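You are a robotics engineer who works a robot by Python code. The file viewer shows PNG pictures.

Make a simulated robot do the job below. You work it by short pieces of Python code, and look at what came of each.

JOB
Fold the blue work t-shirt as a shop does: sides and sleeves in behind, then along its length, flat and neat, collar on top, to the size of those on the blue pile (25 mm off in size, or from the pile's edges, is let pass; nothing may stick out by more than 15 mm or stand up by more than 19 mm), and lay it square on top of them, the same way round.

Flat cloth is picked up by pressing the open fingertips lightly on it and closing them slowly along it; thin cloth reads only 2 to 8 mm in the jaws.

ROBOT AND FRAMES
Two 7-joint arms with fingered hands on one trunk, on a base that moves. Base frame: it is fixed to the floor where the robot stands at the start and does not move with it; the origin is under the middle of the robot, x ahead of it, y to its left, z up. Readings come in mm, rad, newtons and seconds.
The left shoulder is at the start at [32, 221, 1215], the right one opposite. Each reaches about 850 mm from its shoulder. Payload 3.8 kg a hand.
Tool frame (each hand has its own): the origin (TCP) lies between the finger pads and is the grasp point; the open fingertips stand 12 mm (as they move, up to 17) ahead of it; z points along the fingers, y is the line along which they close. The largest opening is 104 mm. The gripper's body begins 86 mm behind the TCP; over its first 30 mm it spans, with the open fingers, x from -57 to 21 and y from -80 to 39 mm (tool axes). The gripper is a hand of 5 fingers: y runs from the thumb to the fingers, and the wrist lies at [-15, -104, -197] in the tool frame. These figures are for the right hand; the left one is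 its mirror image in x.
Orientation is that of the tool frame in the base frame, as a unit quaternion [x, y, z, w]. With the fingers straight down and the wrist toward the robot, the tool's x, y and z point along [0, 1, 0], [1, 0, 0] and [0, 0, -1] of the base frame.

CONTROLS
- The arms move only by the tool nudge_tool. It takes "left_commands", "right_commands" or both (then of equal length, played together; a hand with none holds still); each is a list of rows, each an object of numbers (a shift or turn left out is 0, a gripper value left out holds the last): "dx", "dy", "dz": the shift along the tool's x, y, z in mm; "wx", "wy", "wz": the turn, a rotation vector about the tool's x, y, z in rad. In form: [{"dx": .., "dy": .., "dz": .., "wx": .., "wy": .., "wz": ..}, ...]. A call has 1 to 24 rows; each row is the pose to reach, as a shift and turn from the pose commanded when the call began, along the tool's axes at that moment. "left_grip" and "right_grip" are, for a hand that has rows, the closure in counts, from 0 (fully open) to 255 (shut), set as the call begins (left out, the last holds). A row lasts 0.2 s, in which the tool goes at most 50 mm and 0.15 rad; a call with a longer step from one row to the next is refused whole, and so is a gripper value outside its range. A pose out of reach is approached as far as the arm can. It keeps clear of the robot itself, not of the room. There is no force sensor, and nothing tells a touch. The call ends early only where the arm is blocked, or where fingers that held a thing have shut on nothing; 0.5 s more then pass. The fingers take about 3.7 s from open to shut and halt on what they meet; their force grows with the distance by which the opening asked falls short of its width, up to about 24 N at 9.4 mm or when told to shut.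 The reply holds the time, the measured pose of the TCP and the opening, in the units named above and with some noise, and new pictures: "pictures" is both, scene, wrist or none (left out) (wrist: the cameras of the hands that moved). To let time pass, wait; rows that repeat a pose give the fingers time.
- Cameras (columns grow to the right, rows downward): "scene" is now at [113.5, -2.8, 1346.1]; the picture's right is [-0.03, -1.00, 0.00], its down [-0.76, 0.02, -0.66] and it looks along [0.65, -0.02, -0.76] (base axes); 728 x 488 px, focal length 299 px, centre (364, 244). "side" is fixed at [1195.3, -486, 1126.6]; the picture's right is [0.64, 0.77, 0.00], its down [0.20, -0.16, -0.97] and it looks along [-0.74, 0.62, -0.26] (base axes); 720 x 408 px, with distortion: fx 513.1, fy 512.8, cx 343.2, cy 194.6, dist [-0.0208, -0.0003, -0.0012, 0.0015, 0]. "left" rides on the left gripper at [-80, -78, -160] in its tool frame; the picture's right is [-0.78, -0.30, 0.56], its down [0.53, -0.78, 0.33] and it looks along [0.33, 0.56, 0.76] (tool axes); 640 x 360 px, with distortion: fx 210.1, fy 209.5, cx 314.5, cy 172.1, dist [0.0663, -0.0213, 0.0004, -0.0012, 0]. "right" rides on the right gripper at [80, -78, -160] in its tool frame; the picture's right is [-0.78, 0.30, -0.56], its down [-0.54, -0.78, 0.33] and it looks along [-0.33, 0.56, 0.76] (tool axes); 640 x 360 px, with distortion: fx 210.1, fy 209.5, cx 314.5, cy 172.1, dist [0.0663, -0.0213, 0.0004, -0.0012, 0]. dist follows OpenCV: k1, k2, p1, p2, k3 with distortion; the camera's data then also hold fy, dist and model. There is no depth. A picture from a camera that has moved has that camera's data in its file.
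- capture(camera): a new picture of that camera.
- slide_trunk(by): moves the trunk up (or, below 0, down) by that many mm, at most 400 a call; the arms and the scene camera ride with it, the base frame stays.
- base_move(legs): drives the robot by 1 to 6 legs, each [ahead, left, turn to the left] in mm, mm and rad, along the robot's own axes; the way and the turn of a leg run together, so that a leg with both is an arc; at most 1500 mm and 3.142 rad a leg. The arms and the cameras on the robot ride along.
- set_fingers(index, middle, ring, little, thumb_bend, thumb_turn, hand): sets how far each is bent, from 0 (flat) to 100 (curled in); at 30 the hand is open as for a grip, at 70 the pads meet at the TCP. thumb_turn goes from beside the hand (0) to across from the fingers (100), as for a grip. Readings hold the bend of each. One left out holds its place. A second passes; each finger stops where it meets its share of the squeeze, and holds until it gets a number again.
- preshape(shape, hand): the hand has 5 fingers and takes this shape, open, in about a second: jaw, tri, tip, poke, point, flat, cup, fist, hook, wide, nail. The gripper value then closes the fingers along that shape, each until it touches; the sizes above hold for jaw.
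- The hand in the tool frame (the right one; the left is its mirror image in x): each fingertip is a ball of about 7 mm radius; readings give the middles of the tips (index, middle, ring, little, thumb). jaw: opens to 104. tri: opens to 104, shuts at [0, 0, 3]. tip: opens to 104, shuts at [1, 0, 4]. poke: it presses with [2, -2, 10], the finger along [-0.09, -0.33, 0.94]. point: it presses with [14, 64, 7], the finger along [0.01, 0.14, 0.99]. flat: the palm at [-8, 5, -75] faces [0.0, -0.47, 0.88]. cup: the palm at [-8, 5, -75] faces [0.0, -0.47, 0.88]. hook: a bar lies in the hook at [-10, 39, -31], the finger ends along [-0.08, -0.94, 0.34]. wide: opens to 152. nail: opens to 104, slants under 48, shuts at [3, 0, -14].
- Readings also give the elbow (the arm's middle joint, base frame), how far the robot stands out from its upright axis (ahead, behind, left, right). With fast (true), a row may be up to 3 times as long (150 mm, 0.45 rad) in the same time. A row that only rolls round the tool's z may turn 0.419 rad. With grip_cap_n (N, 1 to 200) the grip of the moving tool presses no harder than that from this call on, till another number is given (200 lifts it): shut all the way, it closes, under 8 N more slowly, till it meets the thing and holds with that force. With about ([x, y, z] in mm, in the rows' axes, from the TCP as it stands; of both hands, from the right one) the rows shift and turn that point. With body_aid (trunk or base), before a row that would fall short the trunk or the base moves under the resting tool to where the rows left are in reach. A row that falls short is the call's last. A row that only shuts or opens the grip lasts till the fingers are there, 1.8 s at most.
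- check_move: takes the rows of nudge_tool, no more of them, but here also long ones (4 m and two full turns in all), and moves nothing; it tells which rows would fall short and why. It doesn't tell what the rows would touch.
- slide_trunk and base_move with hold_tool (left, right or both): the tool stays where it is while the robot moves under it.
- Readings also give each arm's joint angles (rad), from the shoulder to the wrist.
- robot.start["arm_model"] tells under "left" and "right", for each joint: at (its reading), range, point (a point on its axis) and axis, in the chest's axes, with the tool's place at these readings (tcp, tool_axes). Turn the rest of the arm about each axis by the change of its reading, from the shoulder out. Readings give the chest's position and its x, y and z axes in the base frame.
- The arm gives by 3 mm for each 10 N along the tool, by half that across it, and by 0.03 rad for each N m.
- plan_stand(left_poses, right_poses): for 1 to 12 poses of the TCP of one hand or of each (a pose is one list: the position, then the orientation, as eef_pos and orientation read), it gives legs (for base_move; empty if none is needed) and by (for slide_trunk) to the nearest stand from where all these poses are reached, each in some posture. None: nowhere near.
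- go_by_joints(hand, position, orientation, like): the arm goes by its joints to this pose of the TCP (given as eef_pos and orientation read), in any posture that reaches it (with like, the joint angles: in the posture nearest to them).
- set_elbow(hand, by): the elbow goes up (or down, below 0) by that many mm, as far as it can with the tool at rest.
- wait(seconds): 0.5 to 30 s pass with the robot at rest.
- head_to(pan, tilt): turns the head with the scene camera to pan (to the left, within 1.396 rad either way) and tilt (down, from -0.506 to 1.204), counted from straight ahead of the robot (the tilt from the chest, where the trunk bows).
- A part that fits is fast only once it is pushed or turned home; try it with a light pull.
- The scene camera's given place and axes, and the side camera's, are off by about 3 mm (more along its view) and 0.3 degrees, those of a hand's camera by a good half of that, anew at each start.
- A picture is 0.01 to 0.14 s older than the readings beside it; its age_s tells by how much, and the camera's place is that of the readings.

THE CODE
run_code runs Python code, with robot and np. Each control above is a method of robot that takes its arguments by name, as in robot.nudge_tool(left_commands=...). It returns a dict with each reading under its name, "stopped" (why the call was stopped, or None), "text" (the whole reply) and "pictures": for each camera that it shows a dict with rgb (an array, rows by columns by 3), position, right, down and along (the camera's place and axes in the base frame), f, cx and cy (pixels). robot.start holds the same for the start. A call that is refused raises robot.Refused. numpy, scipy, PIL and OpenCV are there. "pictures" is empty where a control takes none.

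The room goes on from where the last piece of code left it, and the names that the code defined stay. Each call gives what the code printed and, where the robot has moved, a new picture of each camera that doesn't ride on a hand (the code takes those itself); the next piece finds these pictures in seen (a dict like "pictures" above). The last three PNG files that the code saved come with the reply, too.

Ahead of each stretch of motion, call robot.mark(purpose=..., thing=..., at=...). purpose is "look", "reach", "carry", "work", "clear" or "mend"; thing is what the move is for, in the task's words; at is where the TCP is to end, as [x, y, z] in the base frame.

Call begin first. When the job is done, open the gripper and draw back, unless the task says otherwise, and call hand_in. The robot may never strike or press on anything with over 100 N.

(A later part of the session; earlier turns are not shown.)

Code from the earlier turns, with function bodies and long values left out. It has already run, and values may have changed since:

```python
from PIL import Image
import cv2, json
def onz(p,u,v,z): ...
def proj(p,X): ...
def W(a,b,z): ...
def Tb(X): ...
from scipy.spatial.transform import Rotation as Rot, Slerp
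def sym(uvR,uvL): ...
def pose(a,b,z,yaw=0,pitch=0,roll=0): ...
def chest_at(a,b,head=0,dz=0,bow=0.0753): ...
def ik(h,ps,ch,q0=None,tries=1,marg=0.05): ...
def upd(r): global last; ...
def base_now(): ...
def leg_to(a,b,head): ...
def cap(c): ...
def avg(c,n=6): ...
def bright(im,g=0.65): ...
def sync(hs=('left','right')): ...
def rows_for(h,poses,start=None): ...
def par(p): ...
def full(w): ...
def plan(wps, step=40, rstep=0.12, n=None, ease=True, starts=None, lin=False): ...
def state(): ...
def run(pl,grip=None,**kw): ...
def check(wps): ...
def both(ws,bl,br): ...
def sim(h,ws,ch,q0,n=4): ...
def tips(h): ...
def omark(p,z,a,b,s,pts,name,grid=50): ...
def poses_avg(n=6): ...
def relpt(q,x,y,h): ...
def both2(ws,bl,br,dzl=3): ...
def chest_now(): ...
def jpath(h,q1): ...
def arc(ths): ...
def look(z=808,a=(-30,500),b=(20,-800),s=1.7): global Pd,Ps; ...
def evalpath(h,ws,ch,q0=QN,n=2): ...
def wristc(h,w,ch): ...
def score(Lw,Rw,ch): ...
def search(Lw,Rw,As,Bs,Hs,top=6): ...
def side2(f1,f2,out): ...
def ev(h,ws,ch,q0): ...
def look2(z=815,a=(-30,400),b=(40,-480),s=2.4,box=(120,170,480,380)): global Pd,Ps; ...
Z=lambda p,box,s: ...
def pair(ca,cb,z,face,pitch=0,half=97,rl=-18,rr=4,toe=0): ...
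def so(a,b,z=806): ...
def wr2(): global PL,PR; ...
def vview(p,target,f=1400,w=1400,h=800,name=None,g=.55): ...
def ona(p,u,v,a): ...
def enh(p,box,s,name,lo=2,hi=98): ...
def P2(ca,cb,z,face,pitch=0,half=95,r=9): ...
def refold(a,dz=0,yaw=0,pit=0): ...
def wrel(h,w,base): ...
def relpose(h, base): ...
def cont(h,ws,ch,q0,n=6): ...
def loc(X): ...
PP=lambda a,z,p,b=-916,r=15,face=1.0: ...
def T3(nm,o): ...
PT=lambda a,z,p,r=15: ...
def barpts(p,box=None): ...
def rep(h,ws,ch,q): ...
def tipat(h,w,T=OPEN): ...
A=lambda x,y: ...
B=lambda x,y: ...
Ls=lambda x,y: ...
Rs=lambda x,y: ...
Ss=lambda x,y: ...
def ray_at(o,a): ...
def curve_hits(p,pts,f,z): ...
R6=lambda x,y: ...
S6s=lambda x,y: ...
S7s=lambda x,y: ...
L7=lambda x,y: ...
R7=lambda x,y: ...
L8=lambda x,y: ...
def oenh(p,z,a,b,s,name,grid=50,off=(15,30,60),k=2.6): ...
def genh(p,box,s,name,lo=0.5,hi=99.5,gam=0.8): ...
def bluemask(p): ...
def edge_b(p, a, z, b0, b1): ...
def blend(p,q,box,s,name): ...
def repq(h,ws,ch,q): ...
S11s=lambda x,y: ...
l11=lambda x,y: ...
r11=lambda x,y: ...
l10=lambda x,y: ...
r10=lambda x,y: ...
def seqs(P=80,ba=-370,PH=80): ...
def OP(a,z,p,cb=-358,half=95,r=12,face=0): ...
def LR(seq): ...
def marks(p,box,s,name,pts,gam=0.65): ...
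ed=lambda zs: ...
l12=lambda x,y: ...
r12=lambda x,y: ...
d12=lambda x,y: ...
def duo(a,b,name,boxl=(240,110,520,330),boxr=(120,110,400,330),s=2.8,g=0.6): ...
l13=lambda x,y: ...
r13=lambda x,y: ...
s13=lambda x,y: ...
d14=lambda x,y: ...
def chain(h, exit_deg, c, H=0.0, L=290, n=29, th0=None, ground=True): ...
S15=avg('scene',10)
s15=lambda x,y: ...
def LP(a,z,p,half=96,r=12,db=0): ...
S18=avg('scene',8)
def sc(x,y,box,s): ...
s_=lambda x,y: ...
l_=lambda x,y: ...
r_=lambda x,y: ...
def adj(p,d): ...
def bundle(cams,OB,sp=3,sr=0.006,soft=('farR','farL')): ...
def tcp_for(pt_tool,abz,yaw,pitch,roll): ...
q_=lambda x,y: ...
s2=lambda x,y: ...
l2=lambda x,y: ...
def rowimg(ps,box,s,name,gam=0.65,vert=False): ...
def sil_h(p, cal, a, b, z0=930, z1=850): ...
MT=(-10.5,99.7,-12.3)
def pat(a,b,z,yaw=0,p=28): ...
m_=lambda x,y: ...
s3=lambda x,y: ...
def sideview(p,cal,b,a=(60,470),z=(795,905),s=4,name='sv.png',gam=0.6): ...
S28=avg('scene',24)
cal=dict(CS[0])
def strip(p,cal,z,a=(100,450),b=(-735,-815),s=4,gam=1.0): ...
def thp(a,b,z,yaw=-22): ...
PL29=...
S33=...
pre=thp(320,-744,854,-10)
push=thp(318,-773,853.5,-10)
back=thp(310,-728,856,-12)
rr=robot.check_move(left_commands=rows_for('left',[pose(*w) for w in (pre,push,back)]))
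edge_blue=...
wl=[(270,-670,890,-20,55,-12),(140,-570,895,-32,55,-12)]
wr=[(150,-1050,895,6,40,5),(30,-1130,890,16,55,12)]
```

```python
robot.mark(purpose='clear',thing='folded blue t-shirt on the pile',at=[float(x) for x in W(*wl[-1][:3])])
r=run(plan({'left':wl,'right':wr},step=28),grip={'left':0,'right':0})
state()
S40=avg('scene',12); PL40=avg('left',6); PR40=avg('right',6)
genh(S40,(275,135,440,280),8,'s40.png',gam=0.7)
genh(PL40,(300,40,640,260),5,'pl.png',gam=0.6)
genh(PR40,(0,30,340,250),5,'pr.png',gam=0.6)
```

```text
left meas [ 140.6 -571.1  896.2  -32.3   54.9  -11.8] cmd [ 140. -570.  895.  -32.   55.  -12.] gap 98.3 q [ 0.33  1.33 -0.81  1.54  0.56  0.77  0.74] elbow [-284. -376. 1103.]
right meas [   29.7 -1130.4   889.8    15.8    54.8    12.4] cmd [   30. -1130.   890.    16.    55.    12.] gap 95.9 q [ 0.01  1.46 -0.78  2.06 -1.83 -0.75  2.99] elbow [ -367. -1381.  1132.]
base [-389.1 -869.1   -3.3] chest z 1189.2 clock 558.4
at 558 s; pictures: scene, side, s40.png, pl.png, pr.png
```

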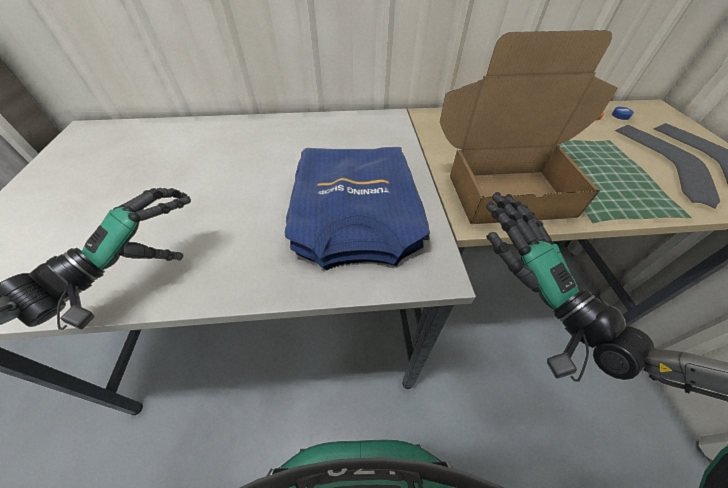

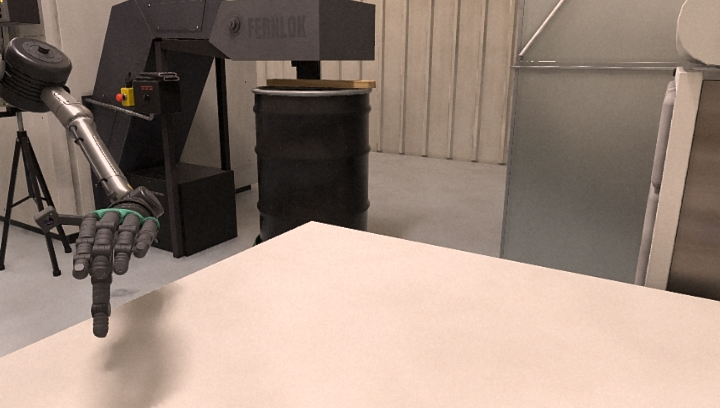

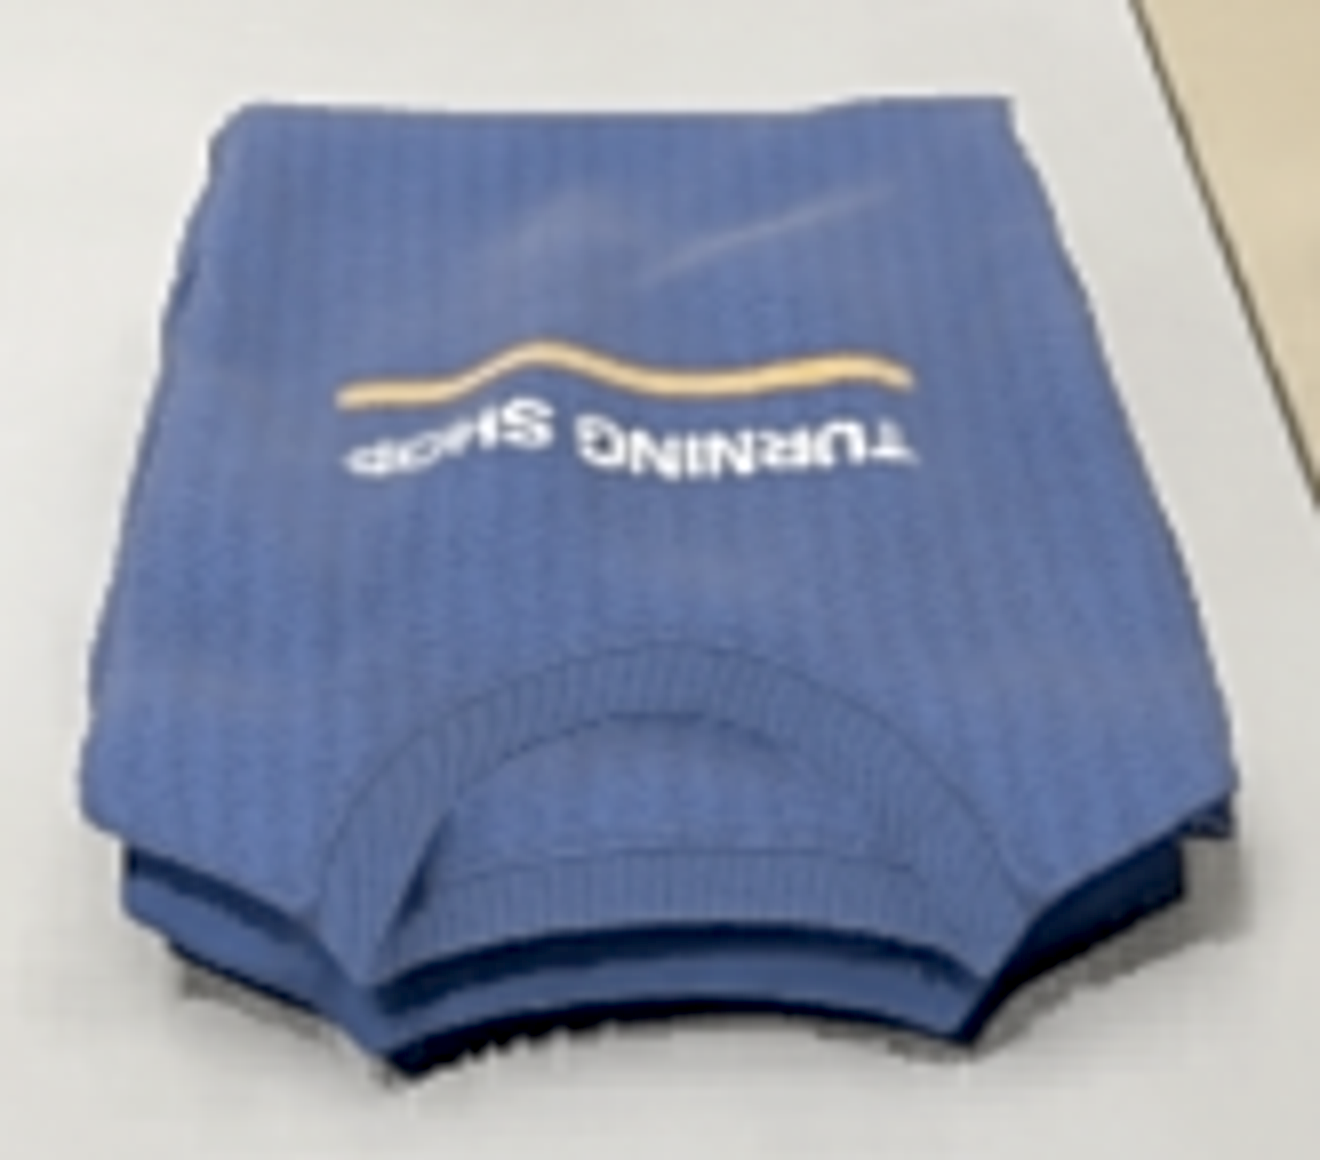

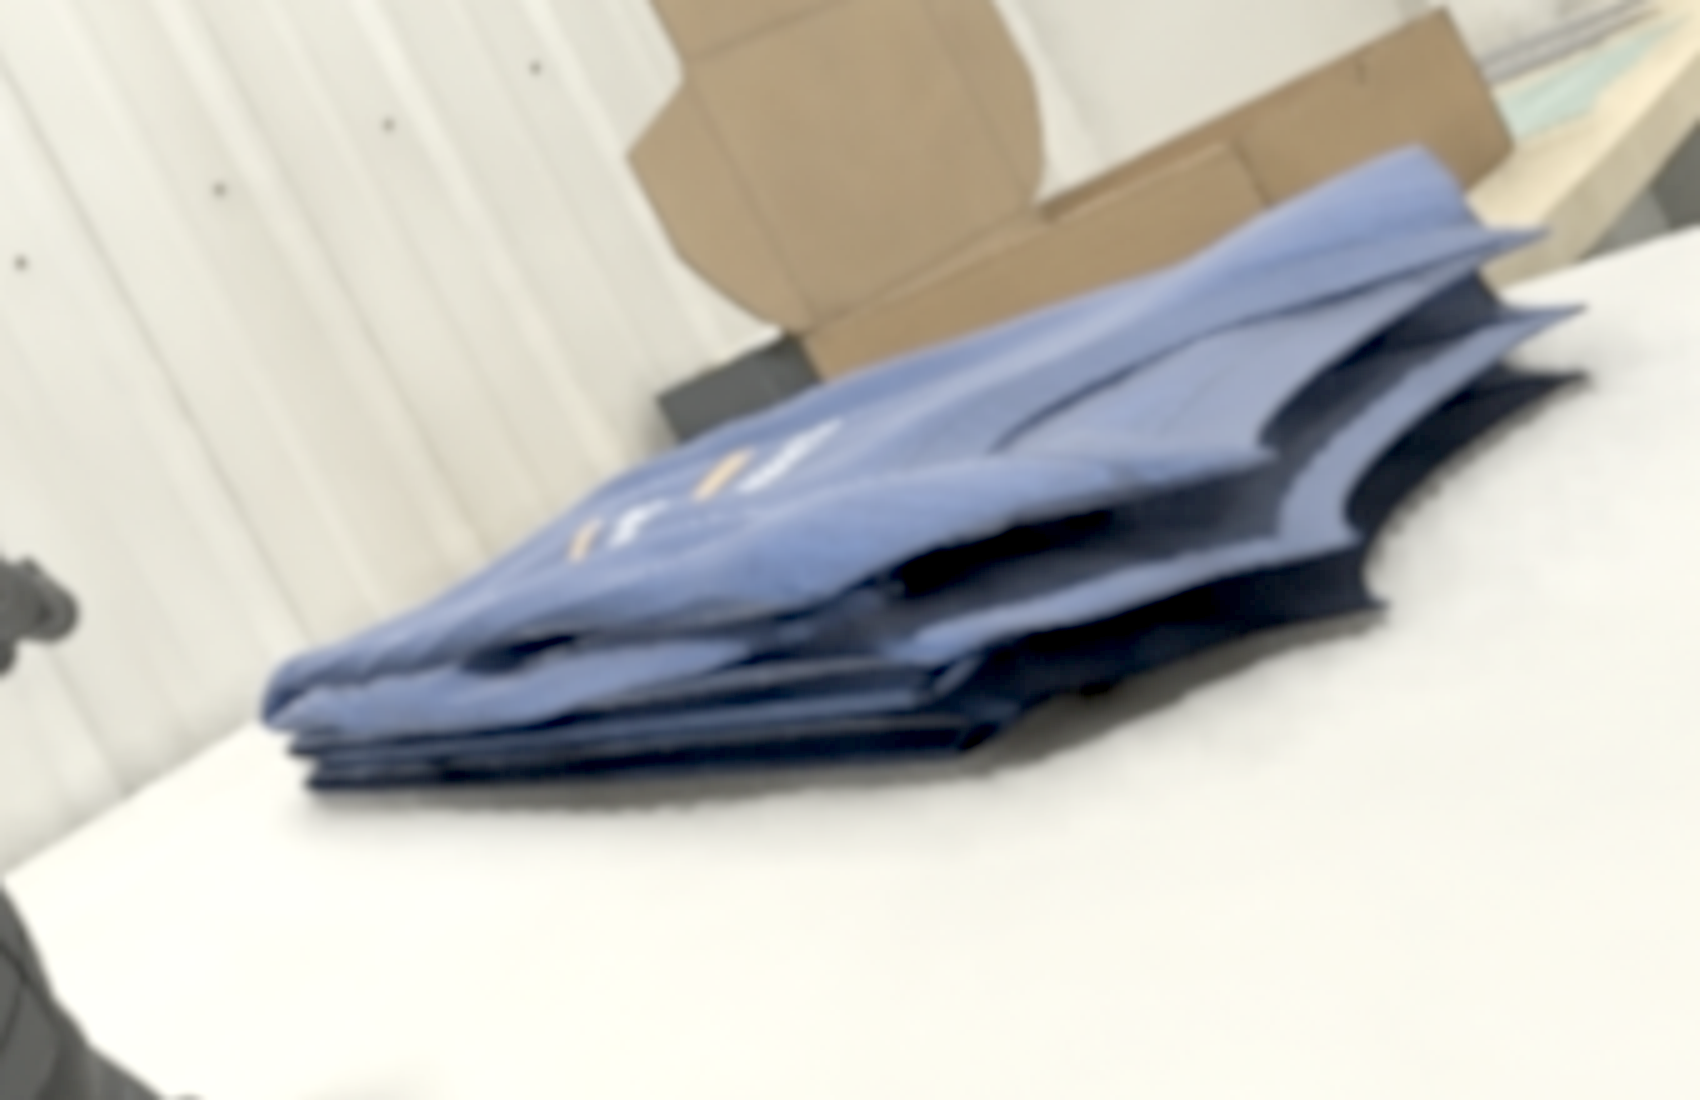

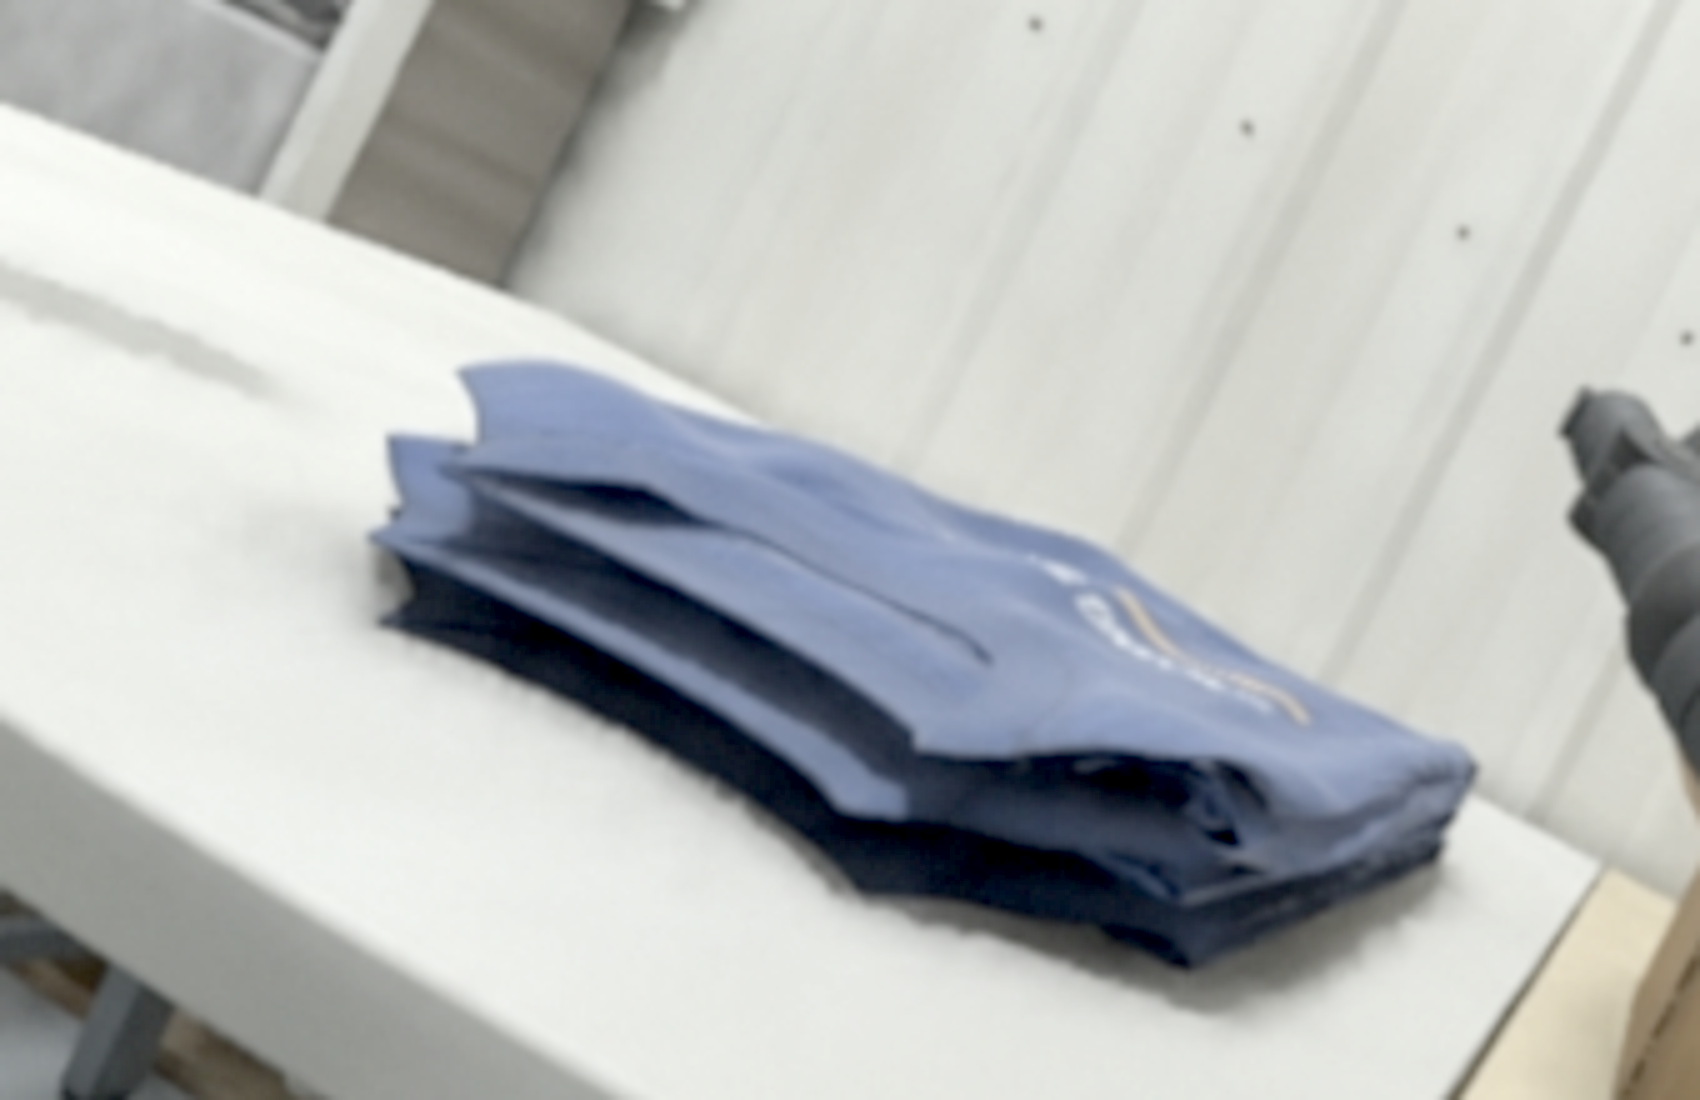

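```python
s_=lambda x,y:(0,)+sc(x,y,(275,135),8)
l_=lambda x,y:(1,)+sc(x,y,(300,40),5)
r_=lambda x,y:(2,)+sc(x,y,(0,30),5)
OB4={'neckL':[s_(368,990),l_(1278,455),r_(440,462)],'neckR':[s_(992,985),l_(1550,232),r_(912,748)],
'pile neckL':[s_(372,1058),l_(1360,540),r_(368,537)],'pile neckR':[s_(958,1032),l_(1588,307),r_(838,812)],
'low neckL':[s_(412,1082),l_(1390,605),r_(378,622)],'low neckR':[s_(965,1046),l_(1590,375),r_(862,895)],
'shL':[s_(88,825),r_(458,372)],'pile shL':[s_(125,918),r_(387,437)],
'hemR':[s_(1232,836),r_(1238,842)],'pile shR':[s_(1183,872),r_(1180,900)],'low shR':[s_(1183,897),r_(1188,965)],
'strR':[s_(912,382),r_(1305,722),l_(750,455)],'strL':[s_(338,402),l_(570,558)],'G':[s_(600,445),r_(1090,608)],'S':[s_(527,425),r_(1060,572),l_(652,512)],
'farR':[s_(1010,100),r_(1462,748)],'farL':[s_(245,105),l_(290,660)]}
CF=bundle([S40,PL40,PR40],OB4,soft=('farR','farL','shL'))
print('left  pack(851/866) pile',[(a,edge_blue(S40,CF[0],a,851,-735,-800),edge_blue(S40,CF[0],a,866,-735,-800),edge_blue(S15,CF[0],a,834,-735,-800)) for a in range(140,421,40)])
print('right pack(866) pile',[(a,edge_blue(S40,CF[0],a,866,-1080,-1010),edge_blue(S15,CF[0],a,836,-1080,-1010)) for a in range(130,411,40)])
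def edge_a(p,cal,b,z,a0,a1):
    As=np.linspace(a0,a1,int(abs(a1-a0)*4)+1); uv=proj(cal,np.array([W(a,b,z) for a in As])).astype(np.float32)
    im=p['rgb'].astype(np.float32); v=cv2.remap(im[...,2]-im[...,0],uv[None,:,0],uv[None,:,1],cv2.INTER_LINEAR)[0]
    return float(As[np.argmax(v>(np.median(v[:8])+np.median(v[-40:]))/2)])
print('far: pack tangent z870 / pile z838',[(b,edge_a(S40,CF[0],b,870,460,380),edge_a(S15,CF[0],b,838,455,380)) for b in range(-795,-1031,-45)])
print('right edge top z',[sil_h(PL40,CF[1],a,-1032) for a in range(130,411,40)])
print('left edge top z',[sil_h(PR40,CF[2],a,-792) for a in range(130,421,40)])
```

```text
[[-0.4 -0.1 -1.5 -4.5  3.4  3.4]
 [ 0.6  0.8  0.3 12.8 -1.  -1.6]
 [-0.1 -0.7  1.1 -1.4 -0.5 -0.2]]
neckL        [  82.4 -829.1  846.6] [[0.0, -0.6], [-0.1, -0.3], [-0.4, 0.5]]
neckR        [  72.8 -979.9  844.8] [[-0.3, -0.6], [0.5, 0.3], [0.3, -0.2]]
pile neckL   [  77.1 -827.9  824.2] [[0.1, -0.2], [-0.0, 0.0], [-0.1, -0.0]]
pile neckR   [  71.2 -972.8  824.5] [[-0.4, 0.5], [0.3, 0.3], [0.6, -0.3]]
low neckL    [  80.8 -836.3  805.5] [[0.2, 0.3], [-0.1, 0.1], [0.0, -0.2]]
low neckR    [  78.8 -981.4  805.7] [[1.5, 0.7], [-0.8, -0.3], [-0.5, 0.1]]
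shL          [ 129.5 -760.7  858.2] [[0.0, -0.1], [-0.1, 0.0]]
pile shL     [ 117.3 -766.2  834.9] [[-0.1, 0.1], [0.1, -0.0]]
hemR         [  107.7 -1046.9   851.7] [[-0.0, 0.0], [0.0, -0.0]]
pile shR     [  113.8 -1038.5   829.2] [[-0.4, 0.5], [0.3, -0.1]]
low shR      [  122.5 -1045.1   810.9] [[0.5, -0.6], [-0.4, 0.1]]
strR         [ 286.2 -987.2  861.8] [[-1.0, -2.0], [0.2, 0.0], [2.1, 0.3]]
strL         [ 254.8 -824.2  876.3] [[0.4, 3.0], [-1.0, -0.3]]
G            [ 252.7 -895.7  866.4] [[0.0, -0.0], [-0.0, 0.0]]
S            [ 256.  -875.2  872.9] [[-0.1, -0.2], [-0.1, 0.2], [0.1, -0.1]]
farR         [  398.4 -1034.4   874.6] [[-0.7, 0.5], [1.0, -0.1]]
farL         [ 405.5 -794.   879. ] [[0.6, 0.9], [-1.1, -0.4]]
left  pack(851/866) pile [(140, -758.25, -760.0, -762.75), (180, -756.5, -759.75, -764.0), (220, -759.0, -764.25, -765.75), (260, -761.25, -767.0, -768.5), (300, -764.75, -771.5, -770.75), (340, -766.75, -773.0, -774.0), (380, -771.0, -778.75, -773.5), (420, -778.0, -784.5, -774.5)]
right pack(866) pile [(130, -1047.5, -1037.25), (170, -1048.75, -1037.75), (210, -1048.0, -1037.5), (250, -1045.5, -1035.75), (290, -1044.75, -1034.5), (330, -1042.5, -1034.25), (370, -1040.75, -1036.75), (410, -1038.0, -1038.75)]
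far: pack tangent z870 / pile z838 [(-795, 422.75, 423.25), (-840, 415.5, 421.5), (-885, 410.75, 418.25), (-930, 407.25, 416.0), (-975, 406.0, 412.25), (-1020, 409.75, 412.75)]
right edge top z [873.2, 868.8, 872.0, 875.8, 902.0, 854.0, 875.0, 871.0]
left edge top z [875.5, 874.5, 878.2, 876.8, 874.2, 875.0, 877.0, 876.8]
at 558 s; pictures: none, as the robot has not moved
```

Request:
hand_in()

```text
Handed in.
```

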